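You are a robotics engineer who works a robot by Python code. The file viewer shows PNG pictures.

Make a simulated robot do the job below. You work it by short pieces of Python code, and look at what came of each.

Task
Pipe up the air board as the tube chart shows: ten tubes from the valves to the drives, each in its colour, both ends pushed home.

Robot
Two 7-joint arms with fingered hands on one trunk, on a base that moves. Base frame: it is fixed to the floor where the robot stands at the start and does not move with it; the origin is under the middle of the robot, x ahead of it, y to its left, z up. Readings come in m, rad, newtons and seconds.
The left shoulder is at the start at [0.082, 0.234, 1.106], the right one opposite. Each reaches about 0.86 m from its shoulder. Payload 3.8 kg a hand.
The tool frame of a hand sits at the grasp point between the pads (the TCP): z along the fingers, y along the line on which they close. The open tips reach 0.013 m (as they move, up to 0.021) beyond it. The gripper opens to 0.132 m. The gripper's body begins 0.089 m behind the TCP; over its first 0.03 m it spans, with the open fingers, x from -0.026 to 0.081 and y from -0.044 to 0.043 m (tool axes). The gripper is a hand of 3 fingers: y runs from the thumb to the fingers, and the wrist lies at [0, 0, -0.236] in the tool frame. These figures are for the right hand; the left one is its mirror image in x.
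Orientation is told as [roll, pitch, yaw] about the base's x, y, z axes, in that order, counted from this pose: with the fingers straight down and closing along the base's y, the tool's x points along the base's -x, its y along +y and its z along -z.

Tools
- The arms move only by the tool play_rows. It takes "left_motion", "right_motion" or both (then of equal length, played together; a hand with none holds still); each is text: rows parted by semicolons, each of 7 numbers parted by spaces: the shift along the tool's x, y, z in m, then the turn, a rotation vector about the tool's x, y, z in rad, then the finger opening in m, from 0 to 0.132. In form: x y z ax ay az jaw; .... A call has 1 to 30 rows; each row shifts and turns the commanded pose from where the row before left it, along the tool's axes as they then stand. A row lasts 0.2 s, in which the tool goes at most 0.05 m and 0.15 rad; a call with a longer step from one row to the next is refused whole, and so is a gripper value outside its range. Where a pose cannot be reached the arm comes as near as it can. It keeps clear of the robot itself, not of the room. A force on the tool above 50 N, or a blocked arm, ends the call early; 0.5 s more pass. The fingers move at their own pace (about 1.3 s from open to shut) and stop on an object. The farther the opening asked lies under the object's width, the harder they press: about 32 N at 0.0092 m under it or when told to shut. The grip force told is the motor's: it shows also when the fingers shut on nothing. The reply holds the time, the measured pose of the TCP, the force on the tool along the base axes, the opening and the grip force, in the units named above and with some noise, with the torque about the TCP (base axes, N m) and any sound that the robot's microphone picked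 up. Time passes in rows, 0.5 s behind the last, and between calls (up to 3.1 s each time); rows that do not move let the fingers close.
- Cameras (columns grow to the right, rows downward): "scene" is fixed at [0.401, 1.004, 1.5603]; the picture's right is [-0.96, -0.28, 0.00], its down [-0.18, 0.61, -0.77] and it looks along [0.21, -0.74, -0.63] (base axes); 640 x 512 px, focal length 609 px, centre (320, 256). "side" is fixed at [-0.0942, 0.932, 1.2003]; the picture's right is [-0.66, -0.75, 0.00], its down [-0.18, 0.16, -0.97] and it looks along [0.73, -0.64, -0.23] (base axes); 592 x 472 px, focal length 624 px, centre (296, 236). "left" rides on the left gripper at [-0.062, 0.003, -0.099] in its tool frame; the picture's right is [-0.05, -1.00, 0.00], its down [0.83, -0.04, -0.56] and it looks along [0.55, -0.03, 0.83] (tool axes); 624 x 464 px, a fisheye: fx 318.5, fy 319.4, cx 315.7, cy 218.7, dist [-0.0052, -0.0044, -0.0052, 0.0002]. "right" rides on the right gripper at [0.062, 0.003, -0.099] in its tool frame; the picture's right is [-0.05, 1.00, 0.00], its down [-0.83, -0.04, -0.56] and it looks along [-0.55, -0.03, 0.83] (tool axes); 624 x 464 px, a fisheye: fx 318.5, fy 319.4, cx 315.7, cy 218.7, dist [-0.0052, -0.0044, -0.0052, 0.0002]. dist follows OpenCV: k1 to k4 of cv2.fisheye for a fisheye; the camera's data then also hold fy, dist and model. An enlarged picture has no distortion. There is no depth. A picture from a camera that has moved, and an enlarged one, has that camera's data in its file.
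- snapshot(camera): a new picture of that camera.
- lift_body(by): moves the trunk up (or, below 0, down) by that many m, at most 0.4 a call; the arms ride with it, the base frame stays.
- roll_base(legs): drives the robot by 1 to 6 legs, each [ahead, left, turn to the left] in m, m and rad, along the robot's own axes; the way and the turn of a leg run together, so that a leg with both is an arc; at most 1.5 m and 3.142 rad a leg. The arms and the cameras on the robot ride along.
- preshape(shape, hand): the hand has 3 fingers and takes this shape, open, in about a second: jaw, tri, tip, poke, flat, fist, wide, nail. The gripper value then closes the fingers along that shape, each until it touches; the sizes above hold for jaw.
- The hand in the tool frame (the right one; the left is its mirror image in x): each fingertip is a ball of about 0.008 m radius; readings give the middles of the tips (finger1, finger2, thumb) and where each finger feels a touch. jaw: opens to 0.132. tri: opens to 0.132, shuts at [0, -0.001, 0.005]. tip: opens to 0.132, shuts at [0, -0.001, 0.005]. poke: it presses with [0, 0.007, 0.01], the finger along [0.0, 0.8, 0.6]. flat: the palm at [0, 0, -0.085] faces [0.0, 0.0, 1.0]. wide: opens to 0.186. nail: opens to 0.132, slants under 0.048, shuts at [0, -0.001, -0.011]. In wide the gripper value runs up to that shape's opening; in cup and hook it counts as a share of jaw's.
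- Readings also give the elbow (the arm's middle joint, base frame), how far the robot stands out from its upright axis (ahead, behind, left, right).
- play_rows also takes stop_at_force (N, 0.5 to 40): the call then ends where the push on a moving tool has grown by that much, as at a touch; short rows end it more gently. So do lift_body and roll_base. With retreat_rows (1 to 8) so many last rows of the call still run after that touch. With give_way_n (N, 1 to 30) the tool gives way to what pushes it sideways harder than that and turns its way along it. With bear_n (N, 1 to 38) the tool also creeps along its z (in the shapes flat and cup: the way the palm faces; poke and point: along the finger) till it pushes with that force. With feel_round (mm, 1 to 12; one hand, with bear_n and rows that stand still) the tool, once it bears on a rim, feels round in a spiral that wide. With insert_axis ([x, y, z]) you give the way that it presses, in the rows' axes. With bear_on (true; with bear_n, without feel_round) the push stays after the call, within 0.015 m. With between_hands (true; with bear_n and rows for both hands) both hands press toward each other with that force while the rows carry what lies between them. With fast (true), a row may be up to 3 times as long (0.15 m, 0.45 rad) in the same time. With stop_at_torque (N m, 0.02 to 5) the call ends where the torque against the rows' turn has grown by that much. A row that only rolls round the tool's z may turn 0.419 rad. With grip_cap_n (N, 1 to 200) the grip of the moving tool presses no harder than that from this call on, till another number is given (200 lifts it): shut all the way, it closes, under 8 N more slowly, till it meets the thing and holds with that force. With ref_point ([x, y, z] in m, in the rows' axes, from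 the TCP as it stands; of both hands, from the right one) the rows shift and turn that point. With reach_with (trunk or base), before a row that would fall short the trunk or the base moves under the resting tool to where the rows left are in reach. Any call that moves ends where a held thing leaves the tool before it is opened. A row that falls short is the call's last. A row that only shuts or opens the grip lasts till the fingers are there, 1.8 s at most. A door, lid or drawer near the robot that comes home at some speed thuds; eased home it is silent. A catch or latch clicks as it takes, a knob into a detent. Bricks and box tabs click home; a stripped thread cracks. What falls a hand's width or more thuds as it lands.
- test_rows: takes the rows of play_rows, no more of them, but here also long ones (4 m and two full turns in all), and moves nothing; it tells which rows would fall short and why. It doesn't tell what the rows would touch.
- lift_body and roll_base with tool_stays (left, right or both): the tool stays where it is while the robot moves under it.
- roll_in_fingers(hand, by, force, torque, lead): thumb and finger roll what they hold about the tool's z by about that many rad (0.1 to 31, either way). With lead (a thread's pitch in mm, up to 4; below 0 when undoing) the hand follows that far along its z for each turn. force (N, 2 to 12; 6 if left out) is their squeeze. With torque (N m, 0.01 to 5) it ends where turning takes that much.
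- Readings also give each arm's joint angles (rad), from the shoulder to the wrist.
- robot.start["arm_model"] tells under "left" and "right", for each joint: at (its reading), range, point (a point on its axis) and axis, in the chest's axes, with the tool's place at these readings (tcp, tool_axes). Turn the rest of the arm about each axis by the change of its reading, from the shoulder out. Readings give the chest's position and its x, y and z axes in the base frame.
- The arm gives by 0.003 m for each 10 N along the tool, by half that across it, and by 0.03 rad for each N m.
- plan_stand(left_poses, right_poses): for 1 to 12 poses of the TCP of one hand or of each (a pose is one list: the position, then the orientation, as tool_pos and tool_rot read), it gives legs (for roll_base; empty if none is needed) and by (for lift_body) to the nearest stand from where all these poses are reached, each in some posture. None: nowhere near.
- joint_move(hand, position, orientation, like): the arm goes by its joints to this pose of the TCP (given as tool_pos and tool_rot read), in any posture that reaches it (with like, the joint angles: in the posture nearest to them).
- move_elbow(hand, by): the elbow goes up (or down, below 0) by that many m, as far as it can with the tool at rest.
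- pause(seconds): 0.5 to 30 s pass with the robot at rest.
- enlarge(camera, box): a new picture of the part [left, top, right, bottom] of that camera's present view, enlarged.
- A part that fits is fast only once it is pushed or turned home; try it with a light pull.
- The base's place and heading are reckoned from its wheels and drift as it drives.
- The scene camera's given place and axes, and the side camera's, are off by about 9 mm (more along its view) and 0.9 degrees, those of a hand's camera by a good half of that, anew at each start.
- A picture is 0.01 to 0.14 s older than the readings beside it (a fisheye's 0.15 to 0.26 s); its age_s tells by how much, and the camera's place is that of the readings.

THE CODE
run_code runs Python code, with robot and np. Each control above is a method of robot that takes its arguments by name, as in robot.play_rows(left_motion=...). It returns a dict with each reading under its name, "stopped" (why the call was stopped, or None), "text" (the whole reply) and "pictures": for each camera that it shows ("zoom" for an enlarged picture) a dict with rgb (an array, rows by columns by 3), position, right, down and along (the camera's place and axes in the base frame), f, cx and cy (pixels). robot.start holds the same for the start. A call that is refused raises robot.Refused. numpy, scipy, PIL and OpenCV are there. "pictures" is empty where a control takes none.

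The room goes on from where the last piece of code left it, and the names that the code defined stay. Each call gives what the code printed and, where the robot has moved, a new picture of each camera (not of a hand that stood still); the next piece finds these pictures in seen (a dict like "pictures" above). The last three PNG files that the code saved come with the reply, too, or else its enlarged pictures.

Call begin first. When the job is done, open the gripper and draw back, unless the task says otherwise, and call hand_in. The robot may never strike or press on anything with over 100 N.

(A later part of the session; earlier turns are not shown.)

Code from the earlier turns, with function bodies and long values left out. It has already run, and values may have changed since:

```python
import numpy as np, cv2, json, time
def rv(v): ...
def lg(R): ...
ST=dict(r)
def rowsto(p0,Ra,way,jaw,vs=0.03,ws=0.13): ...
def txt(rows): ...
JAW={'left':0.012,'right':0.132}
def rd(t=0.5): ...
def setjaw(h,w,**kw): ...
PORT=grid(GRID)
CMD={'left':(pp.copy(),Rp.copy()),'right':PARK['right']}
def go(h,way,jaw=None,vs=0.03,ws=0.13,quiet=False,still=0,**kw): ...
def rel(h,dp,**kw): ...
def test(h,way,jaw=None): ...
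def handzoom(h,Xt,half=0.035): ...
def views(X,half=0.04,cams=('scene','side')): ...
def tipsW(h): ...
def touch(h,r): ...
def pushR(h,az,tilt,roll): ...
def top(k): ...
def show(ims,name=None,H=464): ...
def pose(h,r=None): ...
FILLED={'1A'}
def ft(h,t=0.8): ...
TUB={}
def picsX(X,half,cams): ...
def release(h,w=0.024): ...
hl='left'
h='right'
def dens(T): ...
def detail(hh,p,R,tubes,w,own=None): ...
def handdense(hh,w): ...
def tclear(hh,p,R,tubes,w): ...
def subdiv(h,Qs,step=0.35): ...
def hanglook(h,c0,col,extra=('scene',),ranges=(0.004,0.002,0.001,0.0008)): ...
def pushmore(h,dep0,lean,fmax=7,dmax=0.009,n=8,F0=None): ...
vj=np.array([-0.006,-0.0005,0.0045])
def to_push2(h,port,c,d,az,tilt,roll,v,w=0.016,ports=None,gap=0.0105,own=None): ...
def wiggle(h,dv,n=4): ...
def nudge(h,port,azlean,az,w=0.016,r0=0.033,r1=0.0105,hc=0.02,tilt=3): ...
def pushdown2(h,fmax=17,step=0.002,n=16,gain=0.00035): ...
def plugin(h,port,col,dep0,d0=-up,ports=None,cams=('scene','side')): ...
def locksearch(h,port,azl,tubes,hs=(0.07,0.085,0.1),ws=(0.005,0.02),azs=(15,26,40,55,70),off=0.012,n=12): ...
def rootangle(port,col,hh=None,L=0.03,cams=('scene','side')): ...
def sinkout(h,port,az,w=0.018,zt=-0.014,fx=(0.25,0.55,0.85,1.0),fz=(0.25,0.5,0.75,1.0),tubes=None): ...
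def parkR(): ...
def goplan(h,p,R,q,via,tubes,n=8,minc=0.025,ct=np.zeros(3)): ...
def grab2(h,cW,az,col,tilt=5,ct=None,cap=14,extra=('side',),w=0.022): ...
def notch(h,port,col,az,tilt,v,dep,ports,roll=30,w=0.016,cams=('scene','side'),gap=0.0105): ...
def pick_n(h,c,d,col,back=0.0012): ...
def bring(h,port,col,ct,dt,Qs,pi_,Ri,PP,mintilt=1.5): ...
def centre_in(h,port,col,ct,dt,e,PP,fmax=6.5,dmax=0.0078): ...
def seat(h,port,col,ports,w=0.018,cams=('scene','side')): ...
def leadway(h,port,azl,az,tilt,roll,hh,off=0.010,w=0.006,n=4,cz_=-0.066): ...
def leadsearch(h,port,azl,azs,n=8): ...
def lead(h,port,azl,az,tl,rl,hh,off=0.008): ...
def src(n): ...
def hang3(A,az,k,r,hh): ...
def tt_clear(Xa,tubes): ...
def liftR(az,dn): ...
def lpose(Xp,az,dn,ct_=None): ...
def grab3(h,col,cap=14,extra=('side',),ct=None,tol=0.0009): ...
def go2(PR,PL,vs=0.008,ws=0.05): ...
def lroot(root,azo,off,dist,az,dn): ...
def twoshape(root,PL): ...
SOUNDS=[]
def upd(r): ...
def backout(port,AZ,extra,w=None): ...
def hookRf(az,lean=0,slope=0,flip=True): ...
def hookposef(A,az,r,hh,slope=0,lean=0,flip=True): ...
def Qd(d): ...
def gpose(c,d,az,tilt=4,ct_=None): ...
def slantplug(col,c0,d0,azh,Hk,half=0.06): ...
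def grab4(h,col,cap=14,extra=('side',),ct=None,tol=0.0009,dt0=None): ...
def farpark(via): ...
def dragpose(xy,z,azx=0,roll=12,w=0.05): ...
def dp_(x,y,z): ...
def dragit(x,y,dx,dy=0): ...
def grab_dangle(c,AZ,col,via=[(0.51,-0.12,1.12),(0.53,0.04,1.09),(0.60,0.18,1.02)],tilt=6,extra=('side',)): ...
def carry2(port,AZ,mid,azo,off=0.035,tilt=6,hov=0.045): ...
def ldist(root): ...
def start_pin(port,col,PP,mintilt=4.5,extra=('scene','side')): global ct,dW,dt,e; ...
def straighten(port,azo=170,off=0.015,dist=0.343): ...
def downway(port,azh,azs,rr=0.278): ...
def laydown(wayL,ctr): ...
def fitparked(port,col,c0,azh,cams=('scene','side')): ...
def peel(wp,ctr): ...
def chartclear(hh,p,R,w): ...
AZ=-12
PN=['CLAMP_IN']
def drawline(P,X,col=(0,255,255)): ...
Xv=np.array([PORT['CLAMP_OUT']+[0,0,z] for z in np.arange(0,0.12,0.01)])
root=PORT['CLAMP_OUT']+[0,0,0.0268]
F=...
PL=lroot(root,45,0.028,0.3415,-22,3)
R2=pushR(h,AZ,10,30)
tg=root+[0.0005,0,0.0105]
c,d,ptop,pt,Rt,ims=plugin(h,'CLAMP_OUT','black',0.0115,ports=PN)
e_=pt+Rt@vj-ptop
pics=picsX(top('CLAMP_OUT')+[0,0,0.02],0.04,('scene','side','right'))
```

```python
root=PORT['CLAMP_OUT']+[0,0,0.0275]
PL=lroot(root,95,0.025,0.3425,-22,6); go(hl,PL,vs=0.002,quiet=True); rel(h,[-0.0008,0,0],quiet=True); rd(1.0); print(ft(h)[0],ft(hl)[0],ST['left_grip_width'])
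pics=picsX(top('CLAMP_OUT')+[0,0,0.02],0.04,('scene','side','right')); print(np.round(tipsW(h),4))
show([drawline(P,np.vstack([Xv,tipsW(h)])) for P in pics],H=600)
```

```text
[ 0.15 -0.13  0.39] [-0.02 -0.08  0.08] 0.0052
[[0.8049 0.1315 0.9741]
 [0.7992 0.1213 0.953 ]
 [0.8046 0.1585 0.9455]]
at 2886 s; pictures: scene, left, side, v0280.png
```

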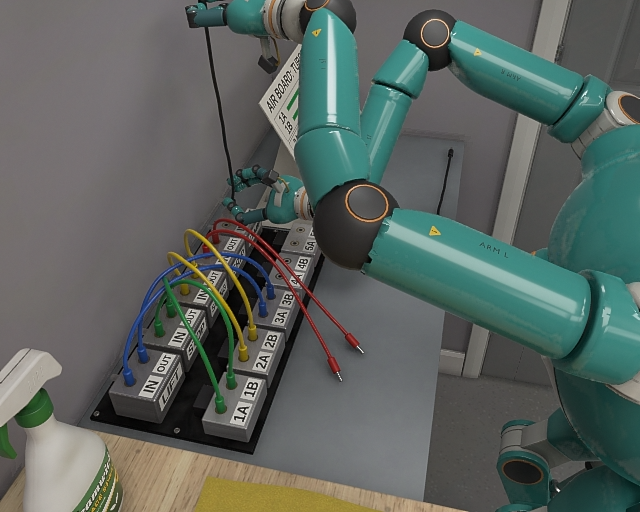

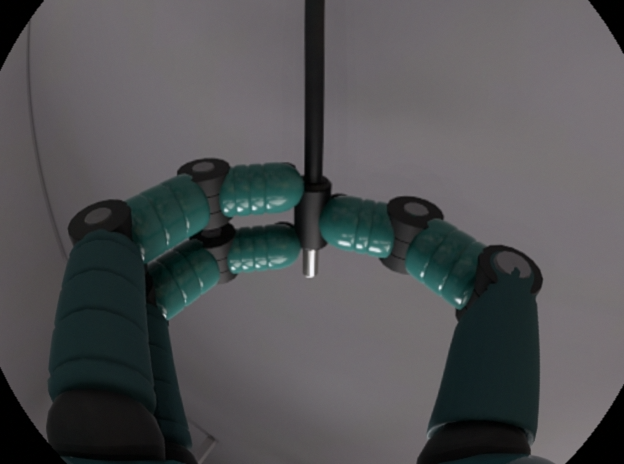

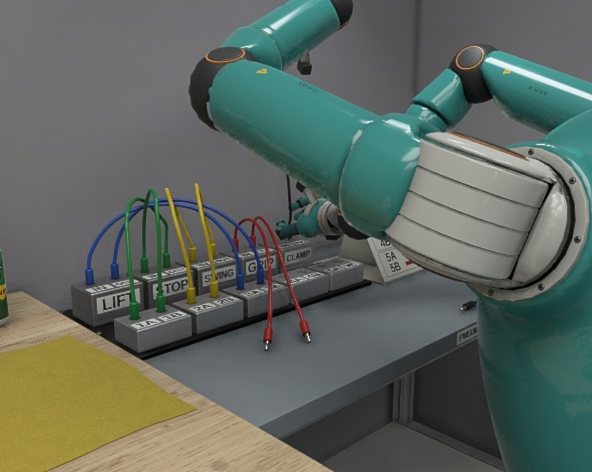

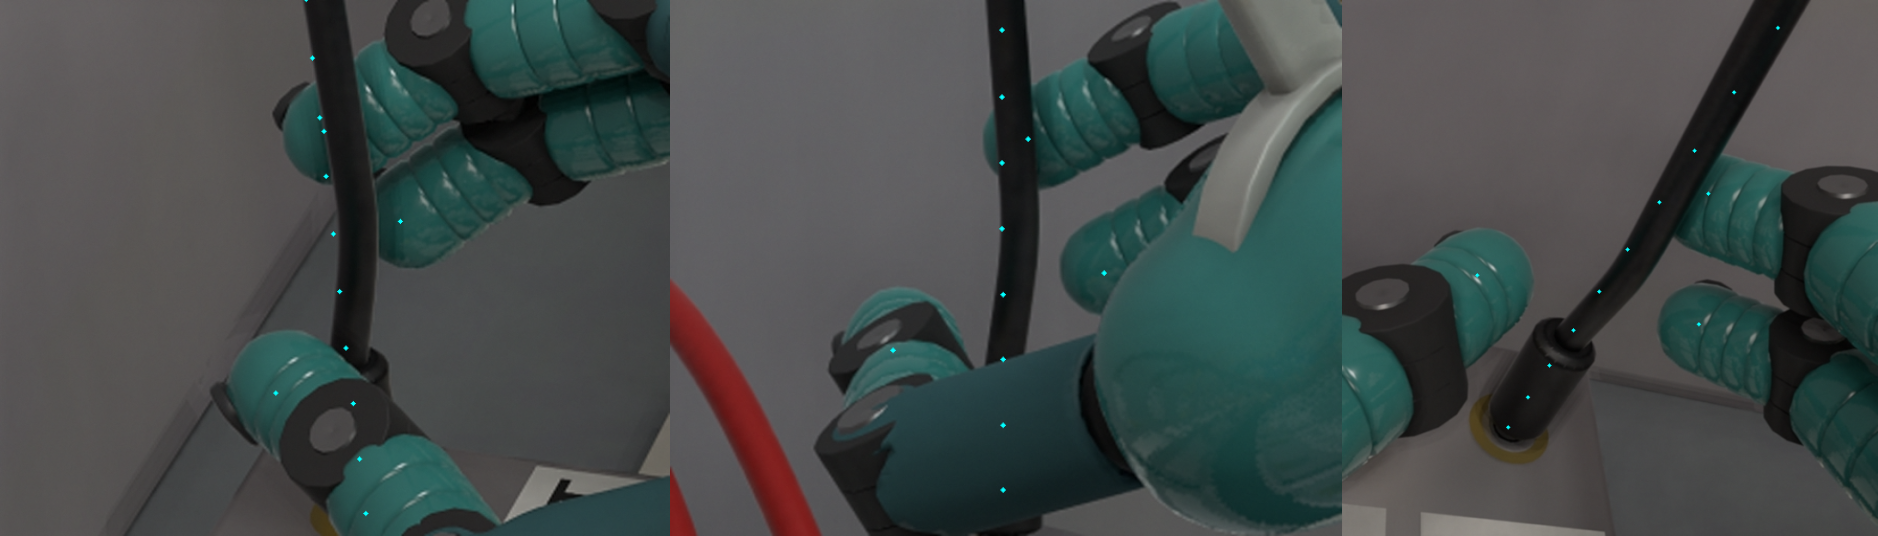

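```python
PL=lroot(root,78,0.025,0.3425,-22,5); go(hl,PL,vs=0.002,quiet=True); rel(h,[-0.0008,0,-0.001],quiet=True); rd(0.5)
pics=picsX(top('CLAMP_OUT')+[0,0,0.02],0.04,('scene','side','right')); print(np.round(tipsW(h),4))
show([drawline(P,np.vstack([Xv,tipsW(h)])) for P in pics],H=500)
setjaw(h,0.006,grip_cap_n=14); rd(); print(ST[h+'_grip_width'],ft(h)[0],ft(hl)[0]); print(np.round(tipsW(h),4))
show([handzoom(h,vj,0.03)['rgb']]+[P['rgb'] for P in views(top('CLAMP_OUT')+[0,0,0.01],0.03)])
```

```text
[[0.8032 0.13   0.972 ]
 [0.7975 0.1198 0.9509]
 [0.8029 0.157  0.9434]]
0.0045 [-0.04  0.38  0.09] [-0.13 -0.19 -0.08]
[[0.8048 0.1353 0.9681]
 [0.7979 0.1266 0.9472]
 [0.8026 0.151  0.9473]]
at 2892 s; pictures: scene, right, left, side, v0281.png, v0282.png
```

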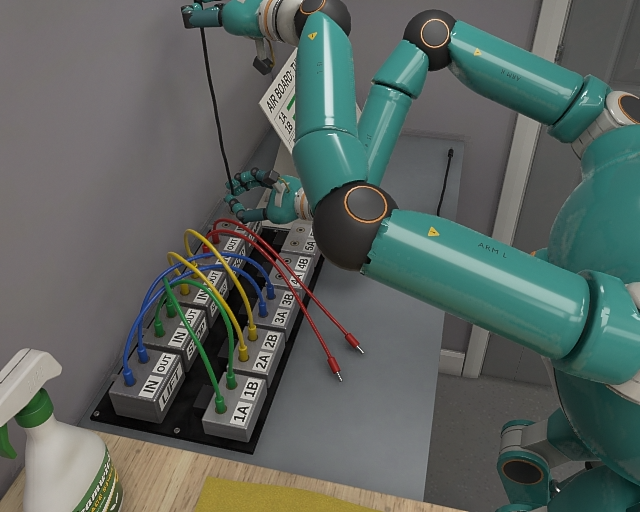

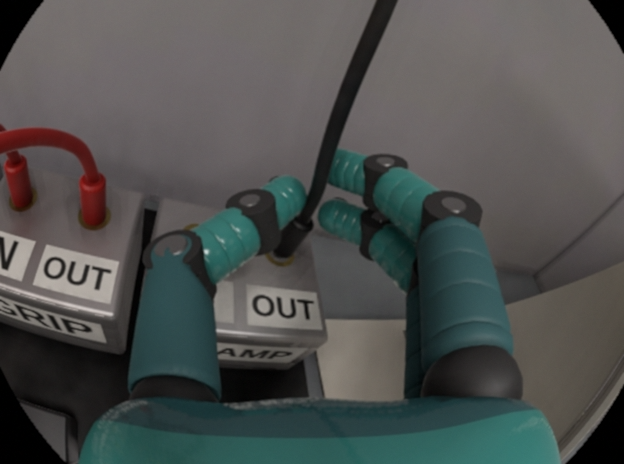

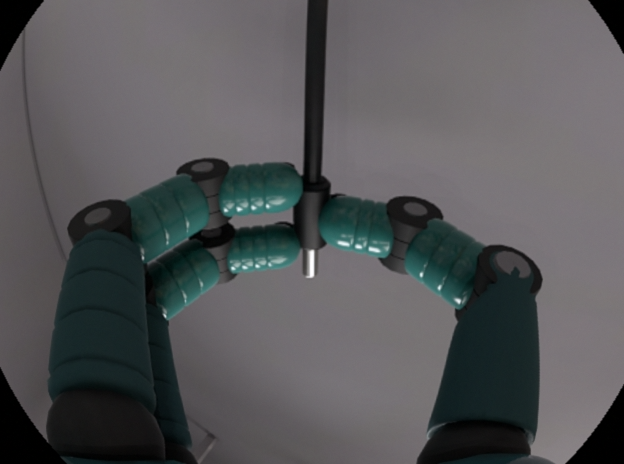

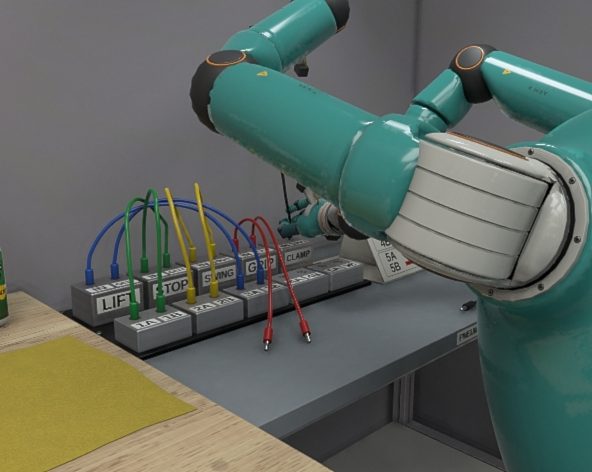

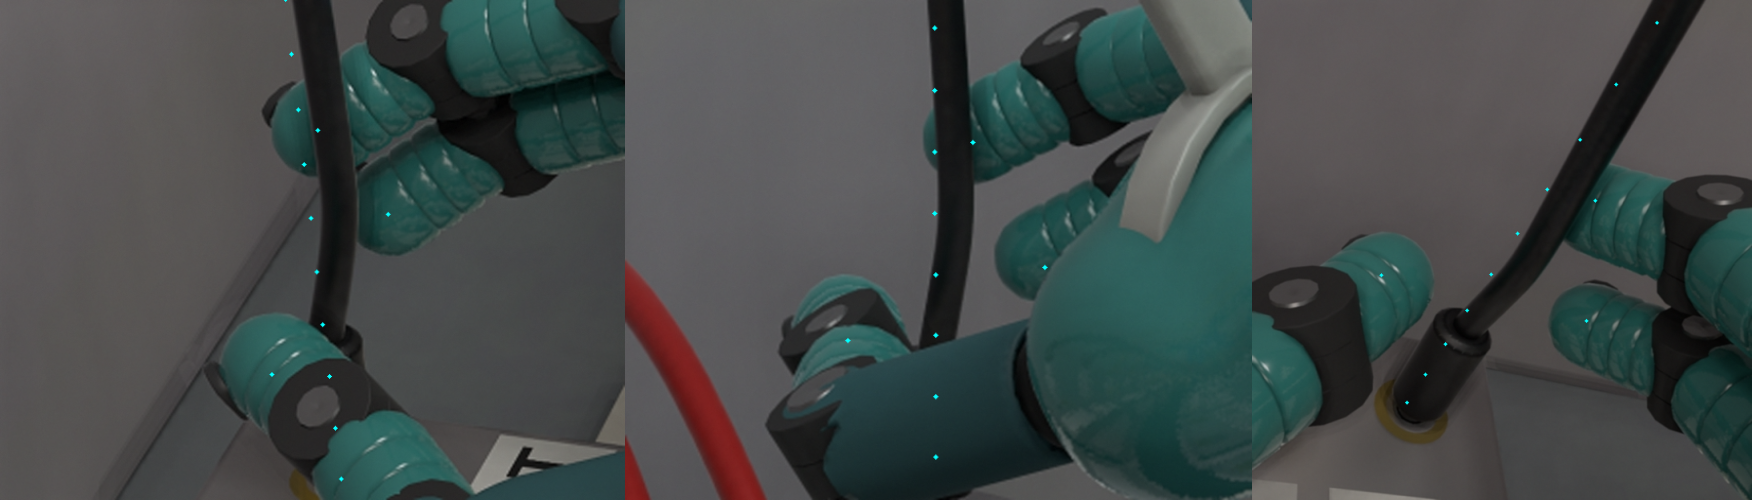

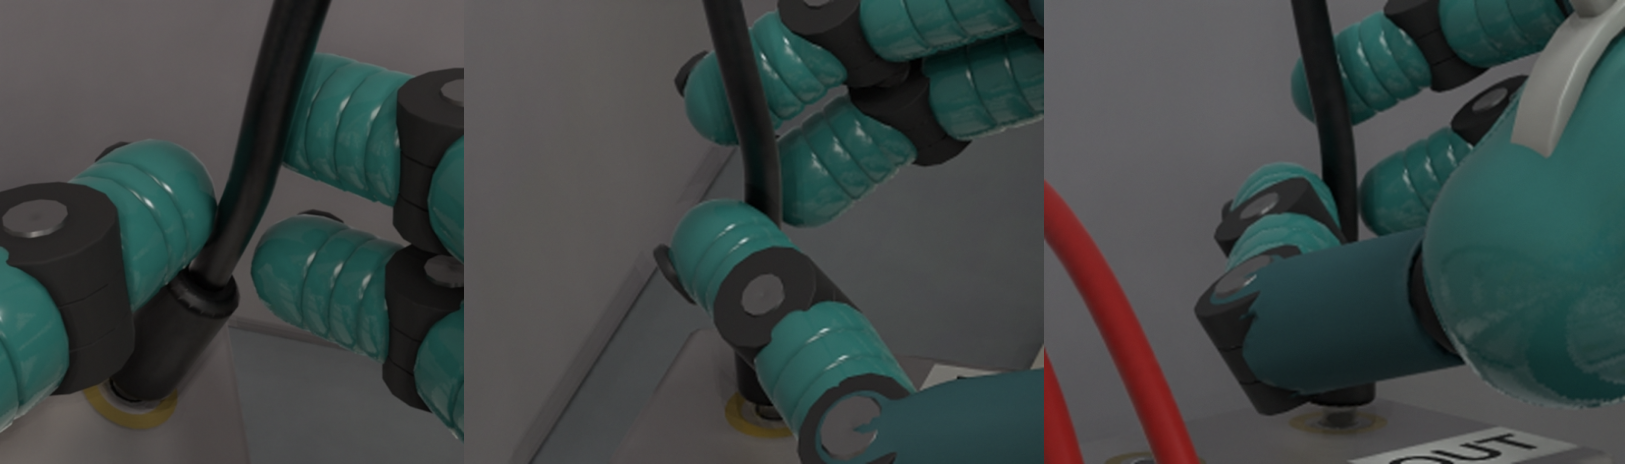

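```python
rel(h,[0.0003,0.0012,0],quiet=True); rel(hl,[0,0,-0.003],vs=0.003,quiet=True)
setjaw(h,0.0,grip_cap_n=14); rd(); print(ST[h+'_grip_width'],ft(h)[0],ft(hl)[0]); print(np.round(tipsW(h),4))
show([handzoom(h,vj,0.03)['rgb']]+[P['rgb'] for P in views(top('CLAMP_OUT')+[0,0,0.01],0.03)])
```

```text
0.0038 [0.53 0.61 0.01] [ 0.04  0.   -0.53]
[[0.8047 0.1435 0.9675]
 [0.7989 0.131  0.9484]
 [0.8026 0.152  0.9497]]
at 2896 s; pictures: scene, left, side, v0283.png
```

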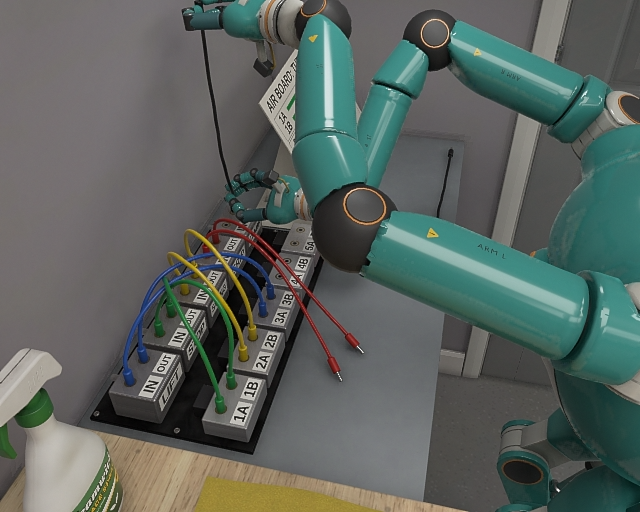

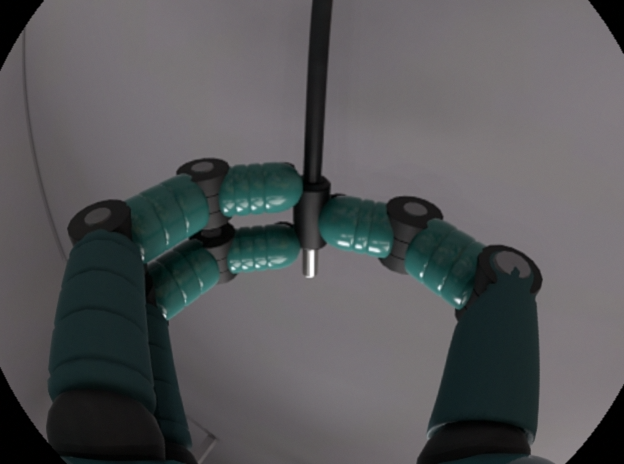

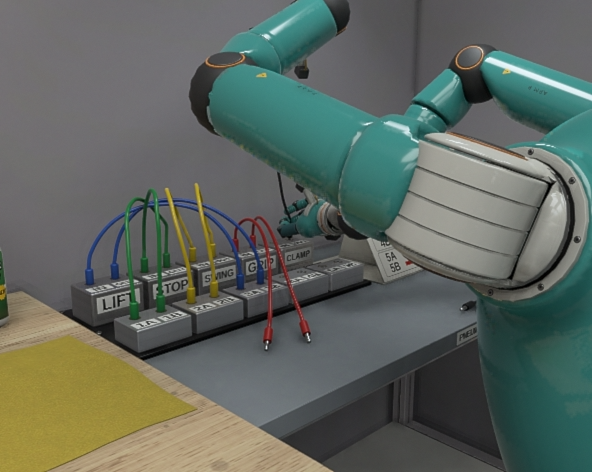

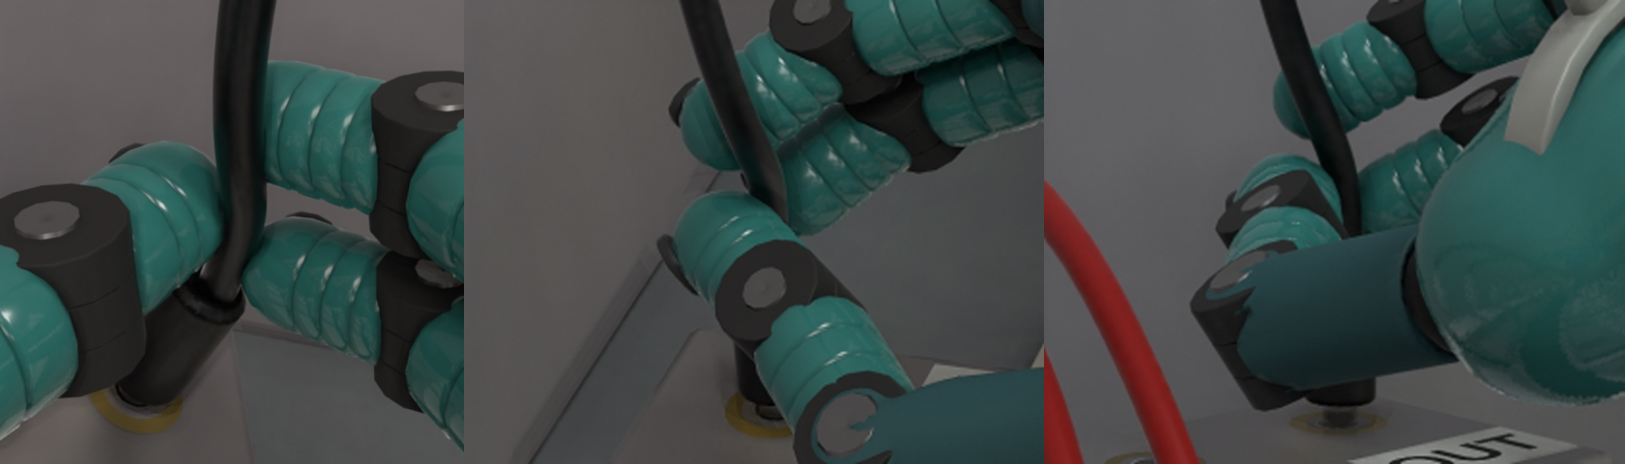

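```python
rel(hl,[0,0,-0.013],vs=0.004,quiet=True)
sn=pushdown2(h,fmax=19,gain=0.00025); print(sn,ft(hl)[0])
if sn: release(h,0.022); FILLED.add('CLAMP_OUT')
c,d,ptop,pt,Rt,ims=plugin(h,'CLAMP_OUT','black',0.0143 if sn else 0.012,ports=PN); show(ims)
```

```text
-0.2mm F[0.2, 0.4, 1.0] w2.7 
2.1mm F[0.1, 0.5, 3.4] w2.7 
3.1mm F[-0.4, 1.6, 4.8] w2.7 
4.7mm F[-0.1, 1.4, 6.9] w2.9 
4.5mm F[-0.9, 1.2, 8.0] w2.9 
8.7mm F[-2.3, 0.2, 7.7] w1.2 
7.8mm F[-2.1, 0.9, 7.9] w0.3 
10.3mm F[-3.1, 0.3, 9.8] w0.2 
10.8mm F[-2.5, -0.1, 10.8] w0.0 
13.2mm F[-2.7, 0.8, 12.2] w0.0 
12.7mm F[-3.0, 1.8, 12.5] w0.0 
15.2mm F[-3.5, 1.4, 14.1] w0.0 
19.2mm F[-3.4, 0.6, 9.6] w0.0  
lat [-4.   1.7  0. ]
False [-0.46 -0.3  -3.38]
CLAMP_OUT depth 12.4 lean [1.2 1.1] inl 22
at 2911 s; pictures: scene, right, left, side, v0284.png
```

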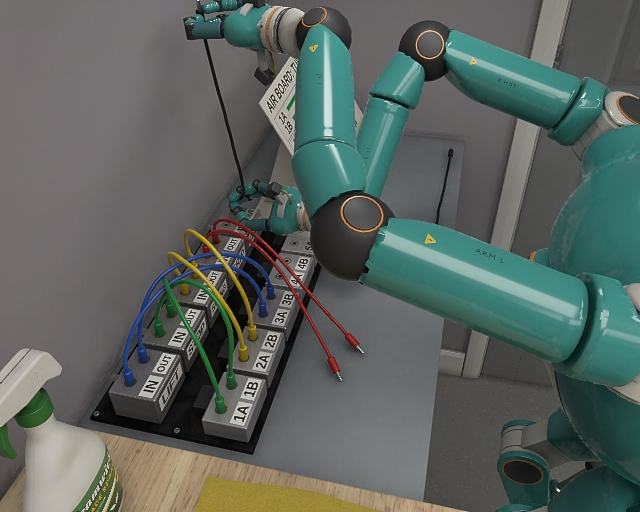

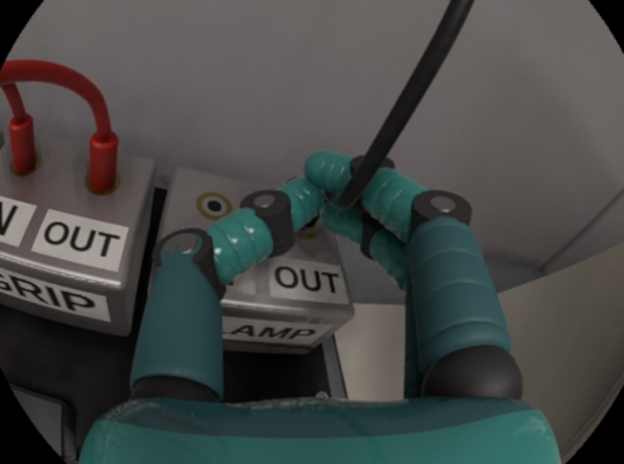

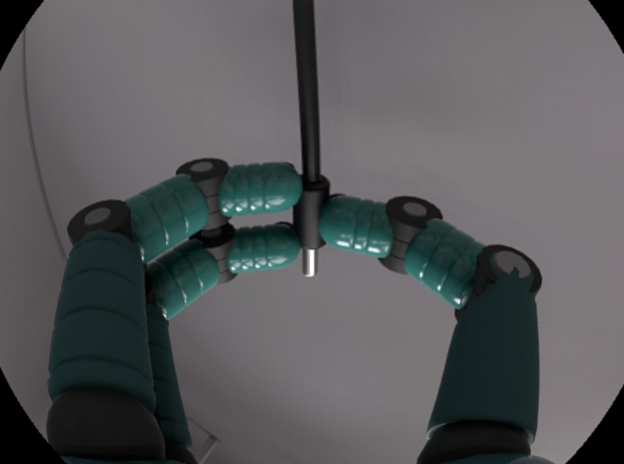

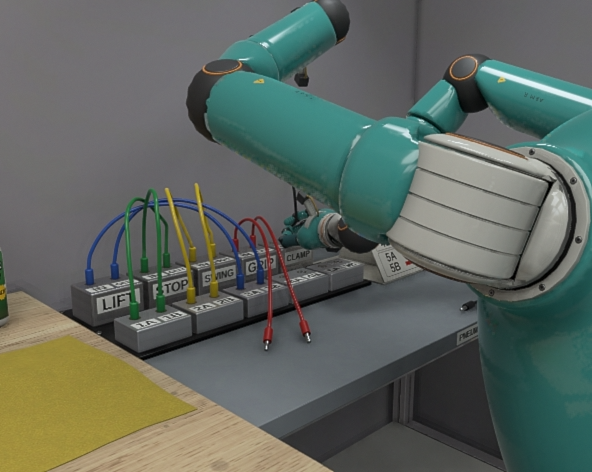

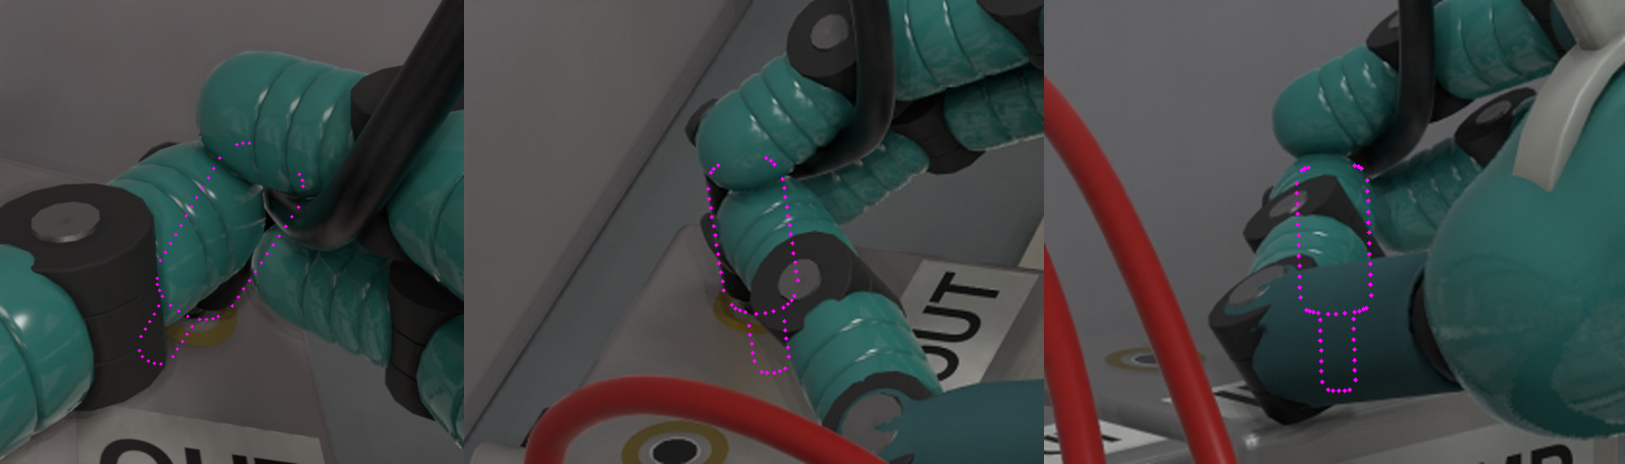

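```python
F,T=ft(h); print(F)
rel(h,[0,0,F[2]/1700+0.004],quiet=True,vs=0.004); setjaw(h,0.016,grip_cap_n=200); rel(h,[0.002,-0.001,0.012],quiet=True); setjaw(h,0.04,grip_cap_n=200); rd(0.5); print(ft(h)[0],ft(hl)[0],ST['left_grip_width'])
root=PORT['CLAMP_OUT']+[0,0,0.0268]
PL=lroot(root,30,0.04,0.336,-22,2); print(test(hl,PL)[:100],detail(hl,*PL,{},0.006))
go(hl,PL,vs=0.004,quiet=True)
for i in range(8):
    rel(hl,[0,0,0.0015],vs=0.002,quiet=True); F,T=ft(hl,0.6); print('%.4f'%ldist(root),F,ST['left_grip_width'])
    if F[2]<-0.9: break
rd(2.0)
c,d,ptop,pt,Rt,ims=plugin(h,'CLAMP_OUT','black',0.0115,ports=PN)
pics=picsX(top('CLAMP_OUT')+[0,0,0.02],0.04,('scene','side','right'))
show(ims);show([drawline(P,np.vstack([Xv,tipsW(h)])) for P in pics],H=600)
```

```text
[-3.83  0.96  9.02]
[-0.08  0.12 -0.24] [-0.2  -0.07  0.01] 0.0046
every row is in reach wall Tmid 22
left at [0.8451 0.1578 1.2838] cmd-meas [-1.3 -2.8 -1.3] 0.3deg F [-0.2, 0.1, -1.2] w 0.0046 g 14.6 q [ 2.21  0.53 -1.05  1.17  0.48 -0.87 -0.5 ]
0.3375 [-0.1   0.18 -0.26] 0.0046
0.3390 [0.14 0.22 0.37] 0.0046
0.3405 [-0.16  0.11 -0.11] 0.0046
0.3420 [ 0.16 -0.06  0.09] 0.0046
0.3434 [-0.14 -0.16 -0.6 ] 0.0046
0.3449 [-0.03 -0.15 -1.06] 0.0046
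no rings
CLAMP_OUT depth 11.1 lean [0.4 2.1] inl 61
at 2928 s; pictures: scene, right, left, side, v0285.png, v0286.png
```

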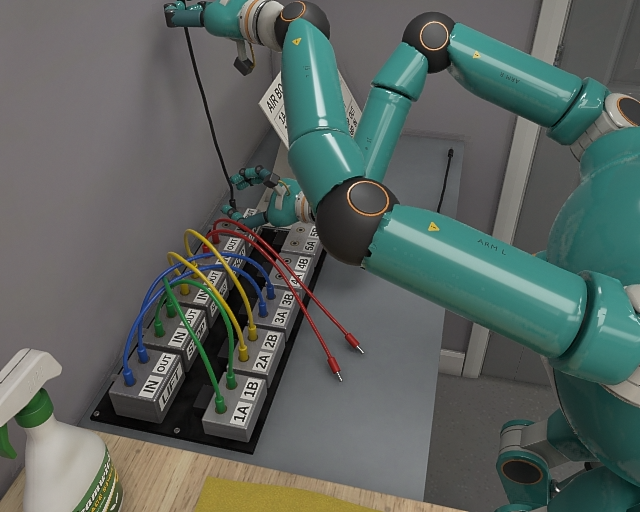

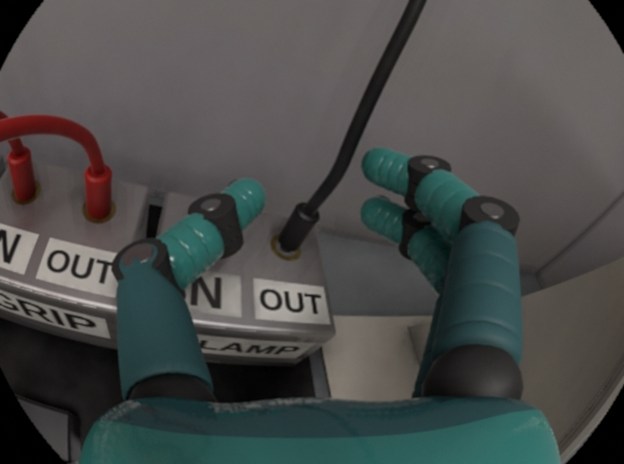

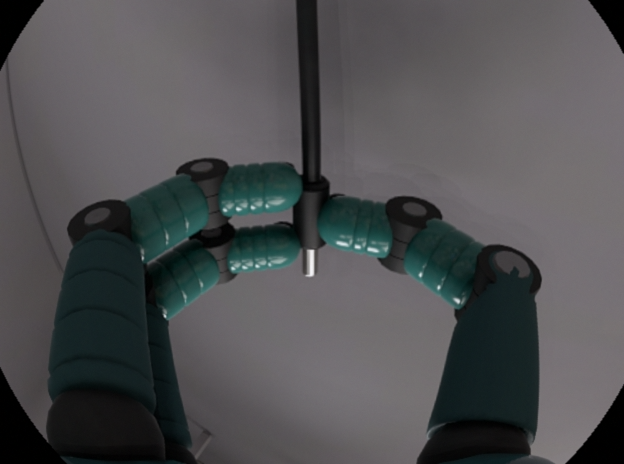

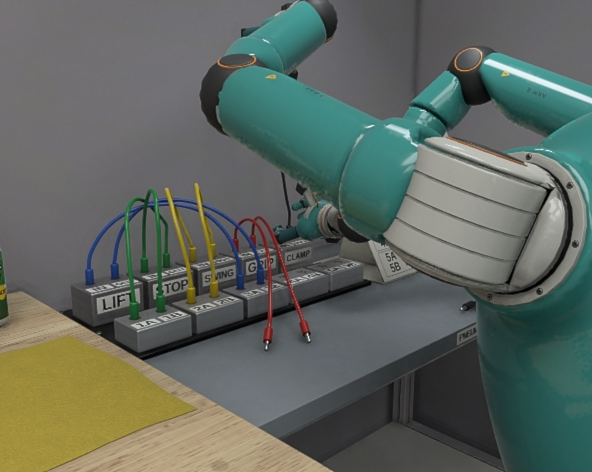

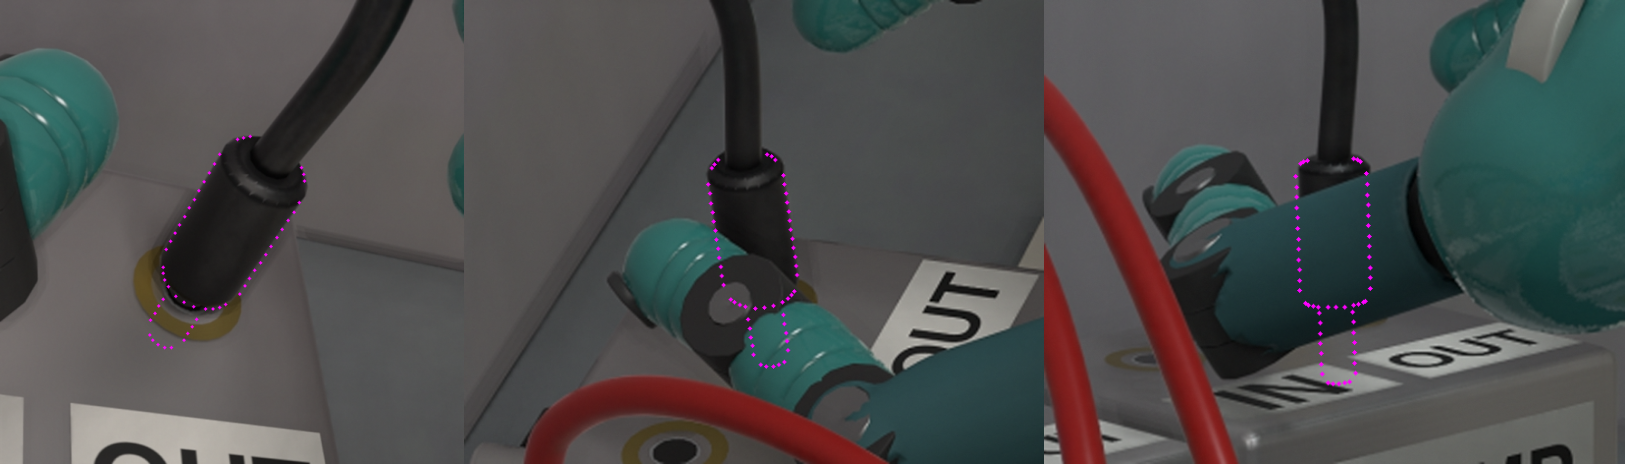

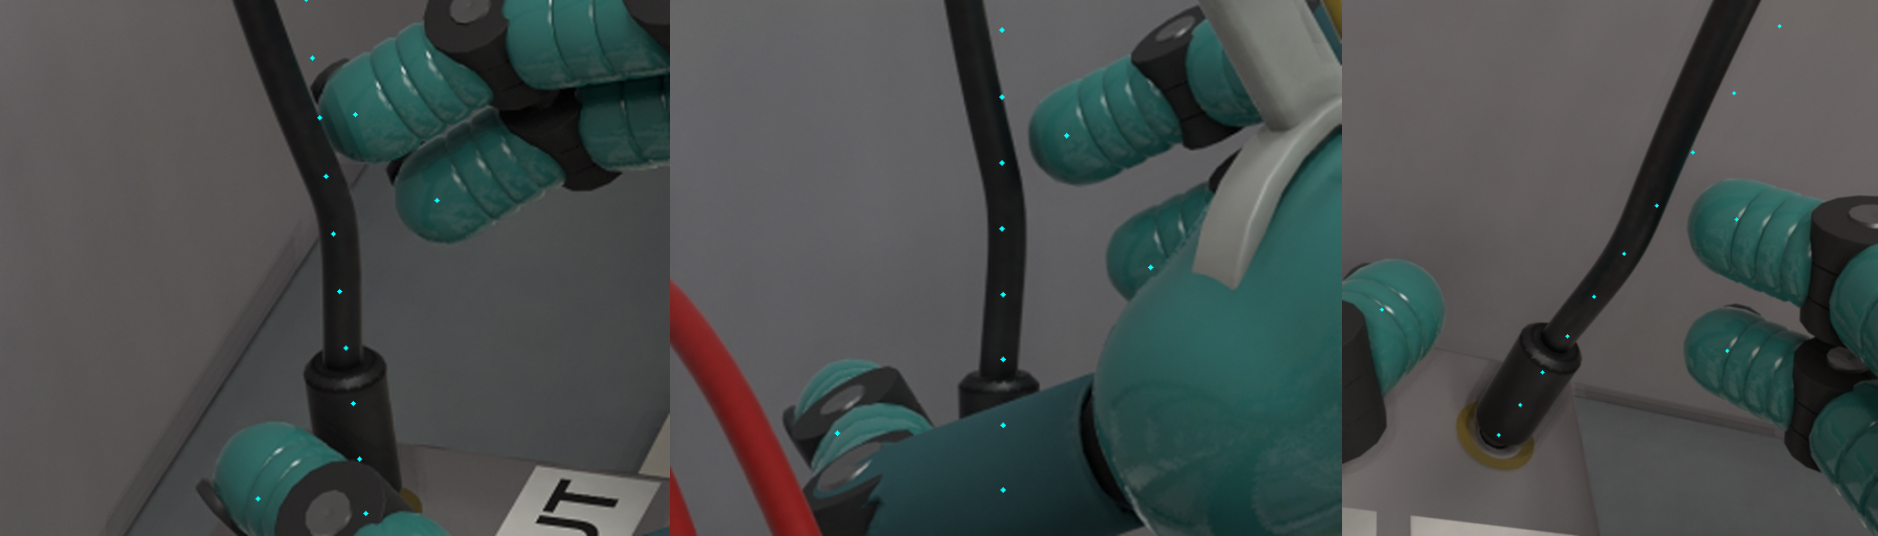

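```python
def meanpose(h,n=4):
    ps=[];Rs=[]
    for i in range(n): rd(0.5); p,R=pose(h); ps.append(p); Rs.append(R)
    return np.mean(ps,0),Rs[0]@rv(np.mean([lg(Rs[0].T@R) for R in Rs],0))
ptop=np.array([0.8018,0.1407,0.9393])
rel(hl,[-0.006,0,-0.0015],vs=0.002,quiet=True)
R2=pushR(h,AZ,12,30); tg=ptop+[0.0005,0,0.0115]; go(h,(tg-R2@vj,R2),vs=0.003,quiet=True); setjaw(h,0.02,grip_cap_n=200)
p,R=meanpose(h); e_=p+R@vj-tg; print('err',np.round(e_*1e3,1)); rel(h,-e_,quiet=True,vs=0.002)
setjaw(h,0.0045,grip_cap_n=14); p,R=meanpose(h,3); print('notch-ptop',np.round((p+R@vj-ptop)*1e3,1),ST[h+'_grip_width'],ft(h)[0],ft(hl)[0]); print(np.round(tipsW(h),4))
show([handzoom(h,vj,0.03)['rgb']]+[P['rgb'] for P in views(top('CLAMP_OUT')+[0,0,0.01],0.03)])
```

```text
err [-0.2 -0.6  2.3]
notch-ptop [ 0.3 -0.9 10.7] 0.0027 [-0.21 -0.21  0.13] [-0.09  0.12 -0.97]
[[0.8059 0.138  0.9703]
 [0.8004 0.13   0.9499]
 [0.8038 0.1506 0.9498]]
at 2939 s; pictures: scene, right, left, side, v0287.png
```

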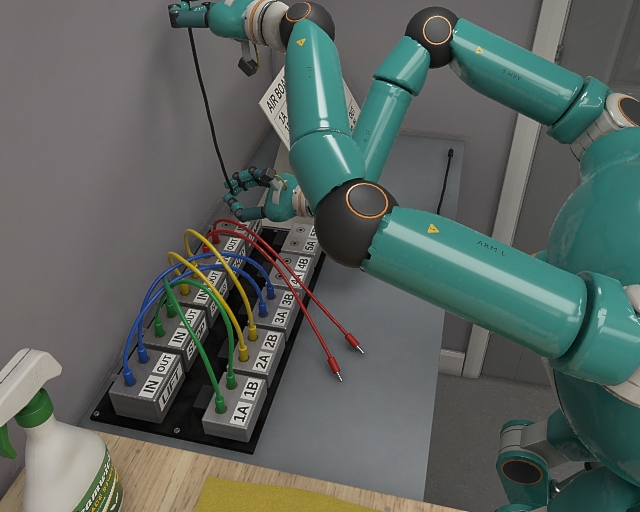

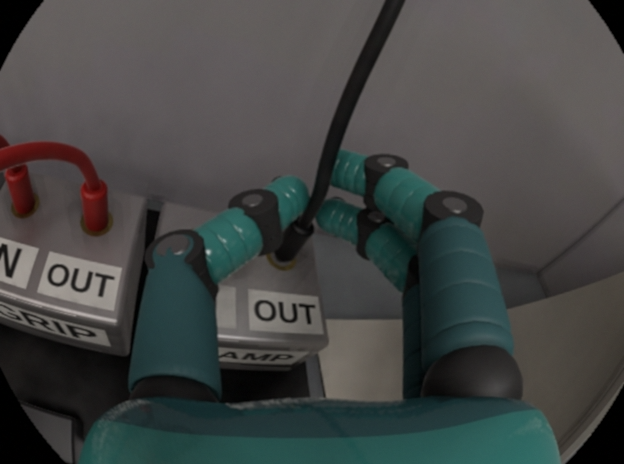

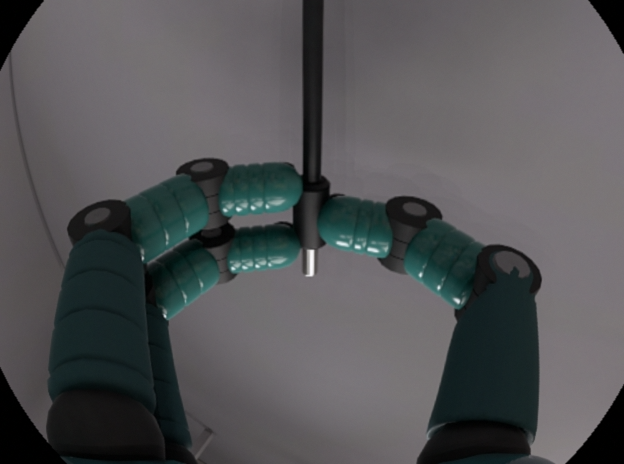

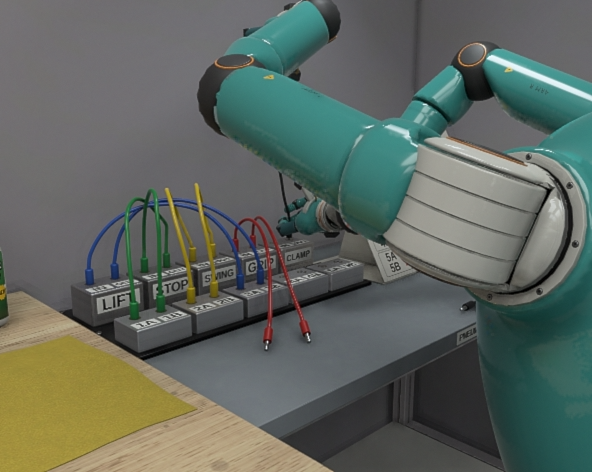

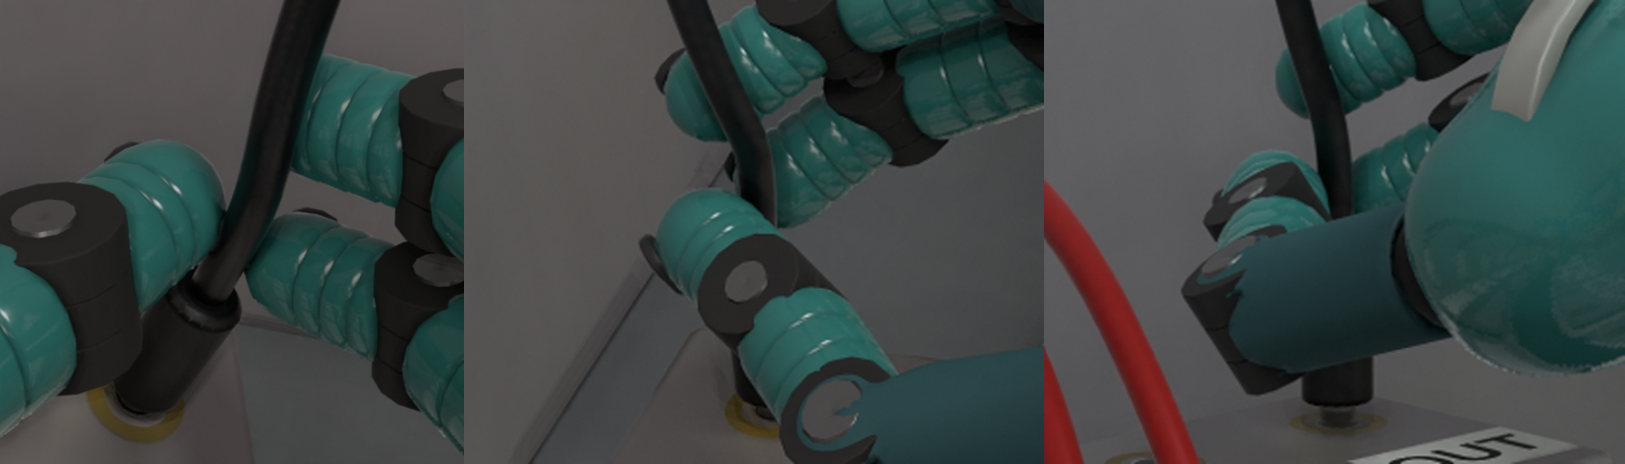

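```python
def stepdown(h,dp,still=3):
    p,R=CMD[h]; r=upd(robot.play_rows(**{h+'_motion':txt(rowsto(p,R,[(p+dp,R)],JAW[h],0.002)+[[0,0,0,0,0,0,JAW[h]]]*still)})); CMD[h]=(p+dp,R)
    return r,np.array(ST[h+'_mean force'])
rel(h,[0.0003,0.0008,0],quiet=True); F0,T0=ft(h)
for i in range(9):
    r,F=stepdown(h,np.array([0,0,-0.001])); p,R=pose(h); print(np.round((p+R@vj-ptop)*1e3,1),np.round(F-F0,1),ST[h+'_grip_width'],touch(h,r))
    if F[2]-F0[2]>3.2: break
print(ft(hl)[0]); print(np.round(tipsW(h),4))
show([handzoom(h,vj,0.03)['rgb']]+[P['rgb'] for P in views(top('CLAMP_OUT')+[0,0,0.01],0.03)])
```

```text
[2.1 2.  9.5] [-0.3  0.  -0.4] 0.0027 None
[1.3 1.2 9.9] [-0.2 -0.4  2. ] 0.0025 None
[1.5 1.1 7.8] [-0.4  0.2  3.2] 0.0025 None
[0.3 0.7 8. ] [-0.5 -0.2  3.2] 0.0025 None
[0.2 0.8 7.9] [-0.3  0.1  3.2] 0.0025 None
[-0.04 -0.15 -2.24]
[[0.8058 0.1397 0.9675]
 [0.8005 0.1297 0.9462]
 [0.8037 0.1523 0.947 ]]
at 2945 s; pictures: scene, side, v0288.png
```

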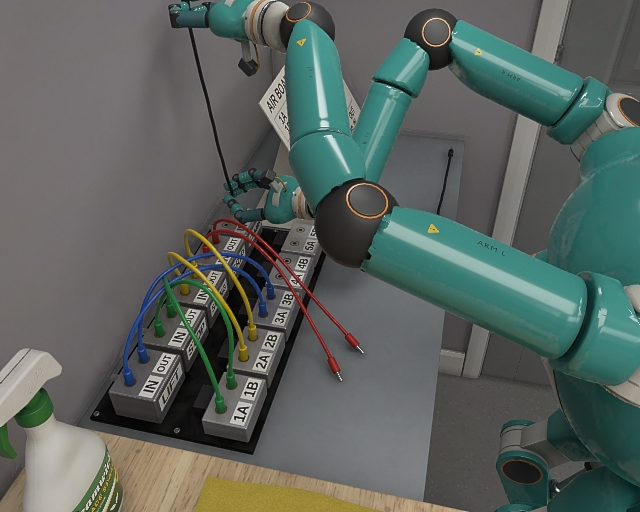

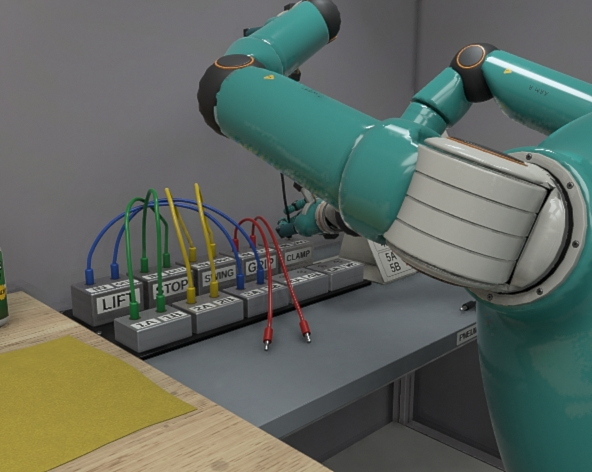

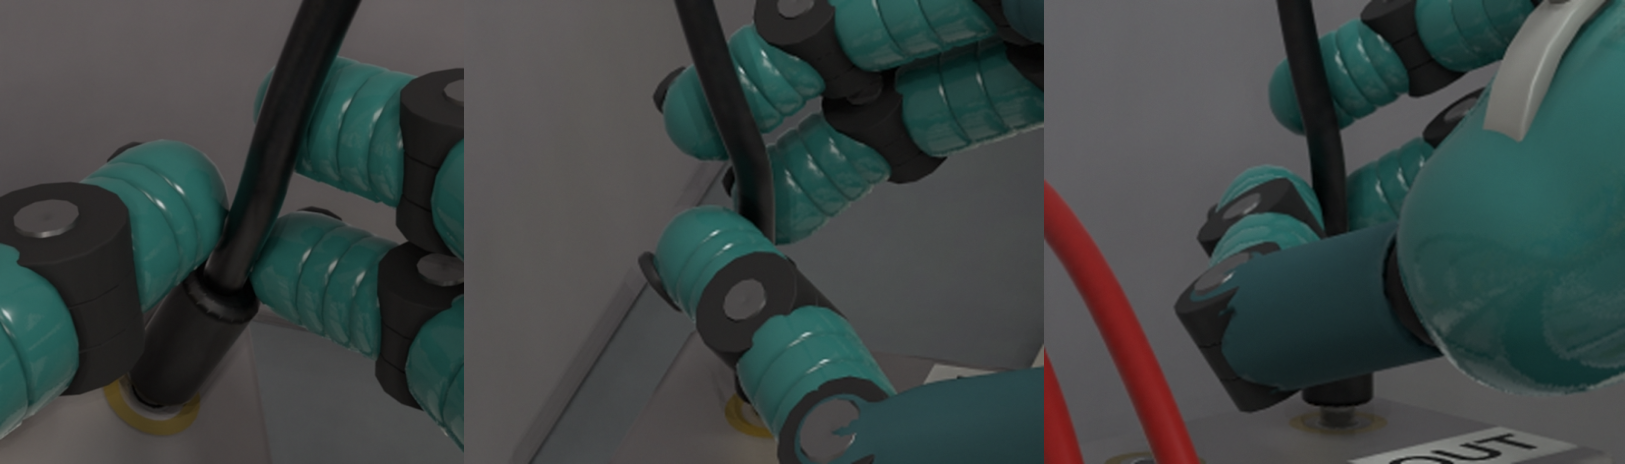

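```python
def push3(h,ptop,F0,fmax=19,step=0.0015,n=18,xy=np.array([0.0004,0.0004]),slack=True,zmin=-0.002):
    ef=np.zeros(2); sn=False; lat=np.zeros(2); F=np.zeros(3)
    for i in range(n):
        dl=-0.35*ef*(np.abs(ef)>0.0004); 
        if np.linalg.norm(lat+dl)>0.005: dl*=0
        lat+=dl; ef=ef+dl
        r,F=stepdown(h,np.r_[dl,-step]); F=F-F0; p,R=pose(h); e_=p+R@vj-ptop; ef=0.5*ef+0.5*(e_[:2]-xy)
        hd_=[l for l in r['text'].split('\n') if 'heard' in l]; FL=np.array(ST['left_mean force']) if 'left_mean force' in ST else np.zeros(3)
        print(np.round(e_*1e3,1),np.round(F,1),'w%.1f'%(ST[h+'_grip_width']*1e3),'L%.1f'%FL[2],hd_ or '')
        if any('snap' in l for l in hd_): sn=True; break
        if r['stopped'] or F[2]>fmax or np.linalg.norm(F[:2])>5 or np.linalg.norm(ef)>0.003 or e_[2]<zmin: break
    print('lat',np.round(lat*1e3,1)); return sn
rel(hl,[0,0,-0.008],vs=0.004,quiet=True)
sn=push3(h,ptop,F0); print(sn,ft(hl)[0])
show([handzoom(h,vj,0.03)['rgb']]+[P['rgb'] for P in views(top('CLAMP_OUT')+[0,0,0.01],0.03)])
```

```text
[0.9 2.2 3.8] [-0.3  0.   1.2] w2.6 L0.0 
[-0.7  2.2  2.8] [-0.2 -0.4  1.4] w5.6 L0.2 
lat [ 0.  -0.3]
False [ 0.14 -0.13 -0.06]
at 2949 s; pictures: scene, right, left, side, v0289.png
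```

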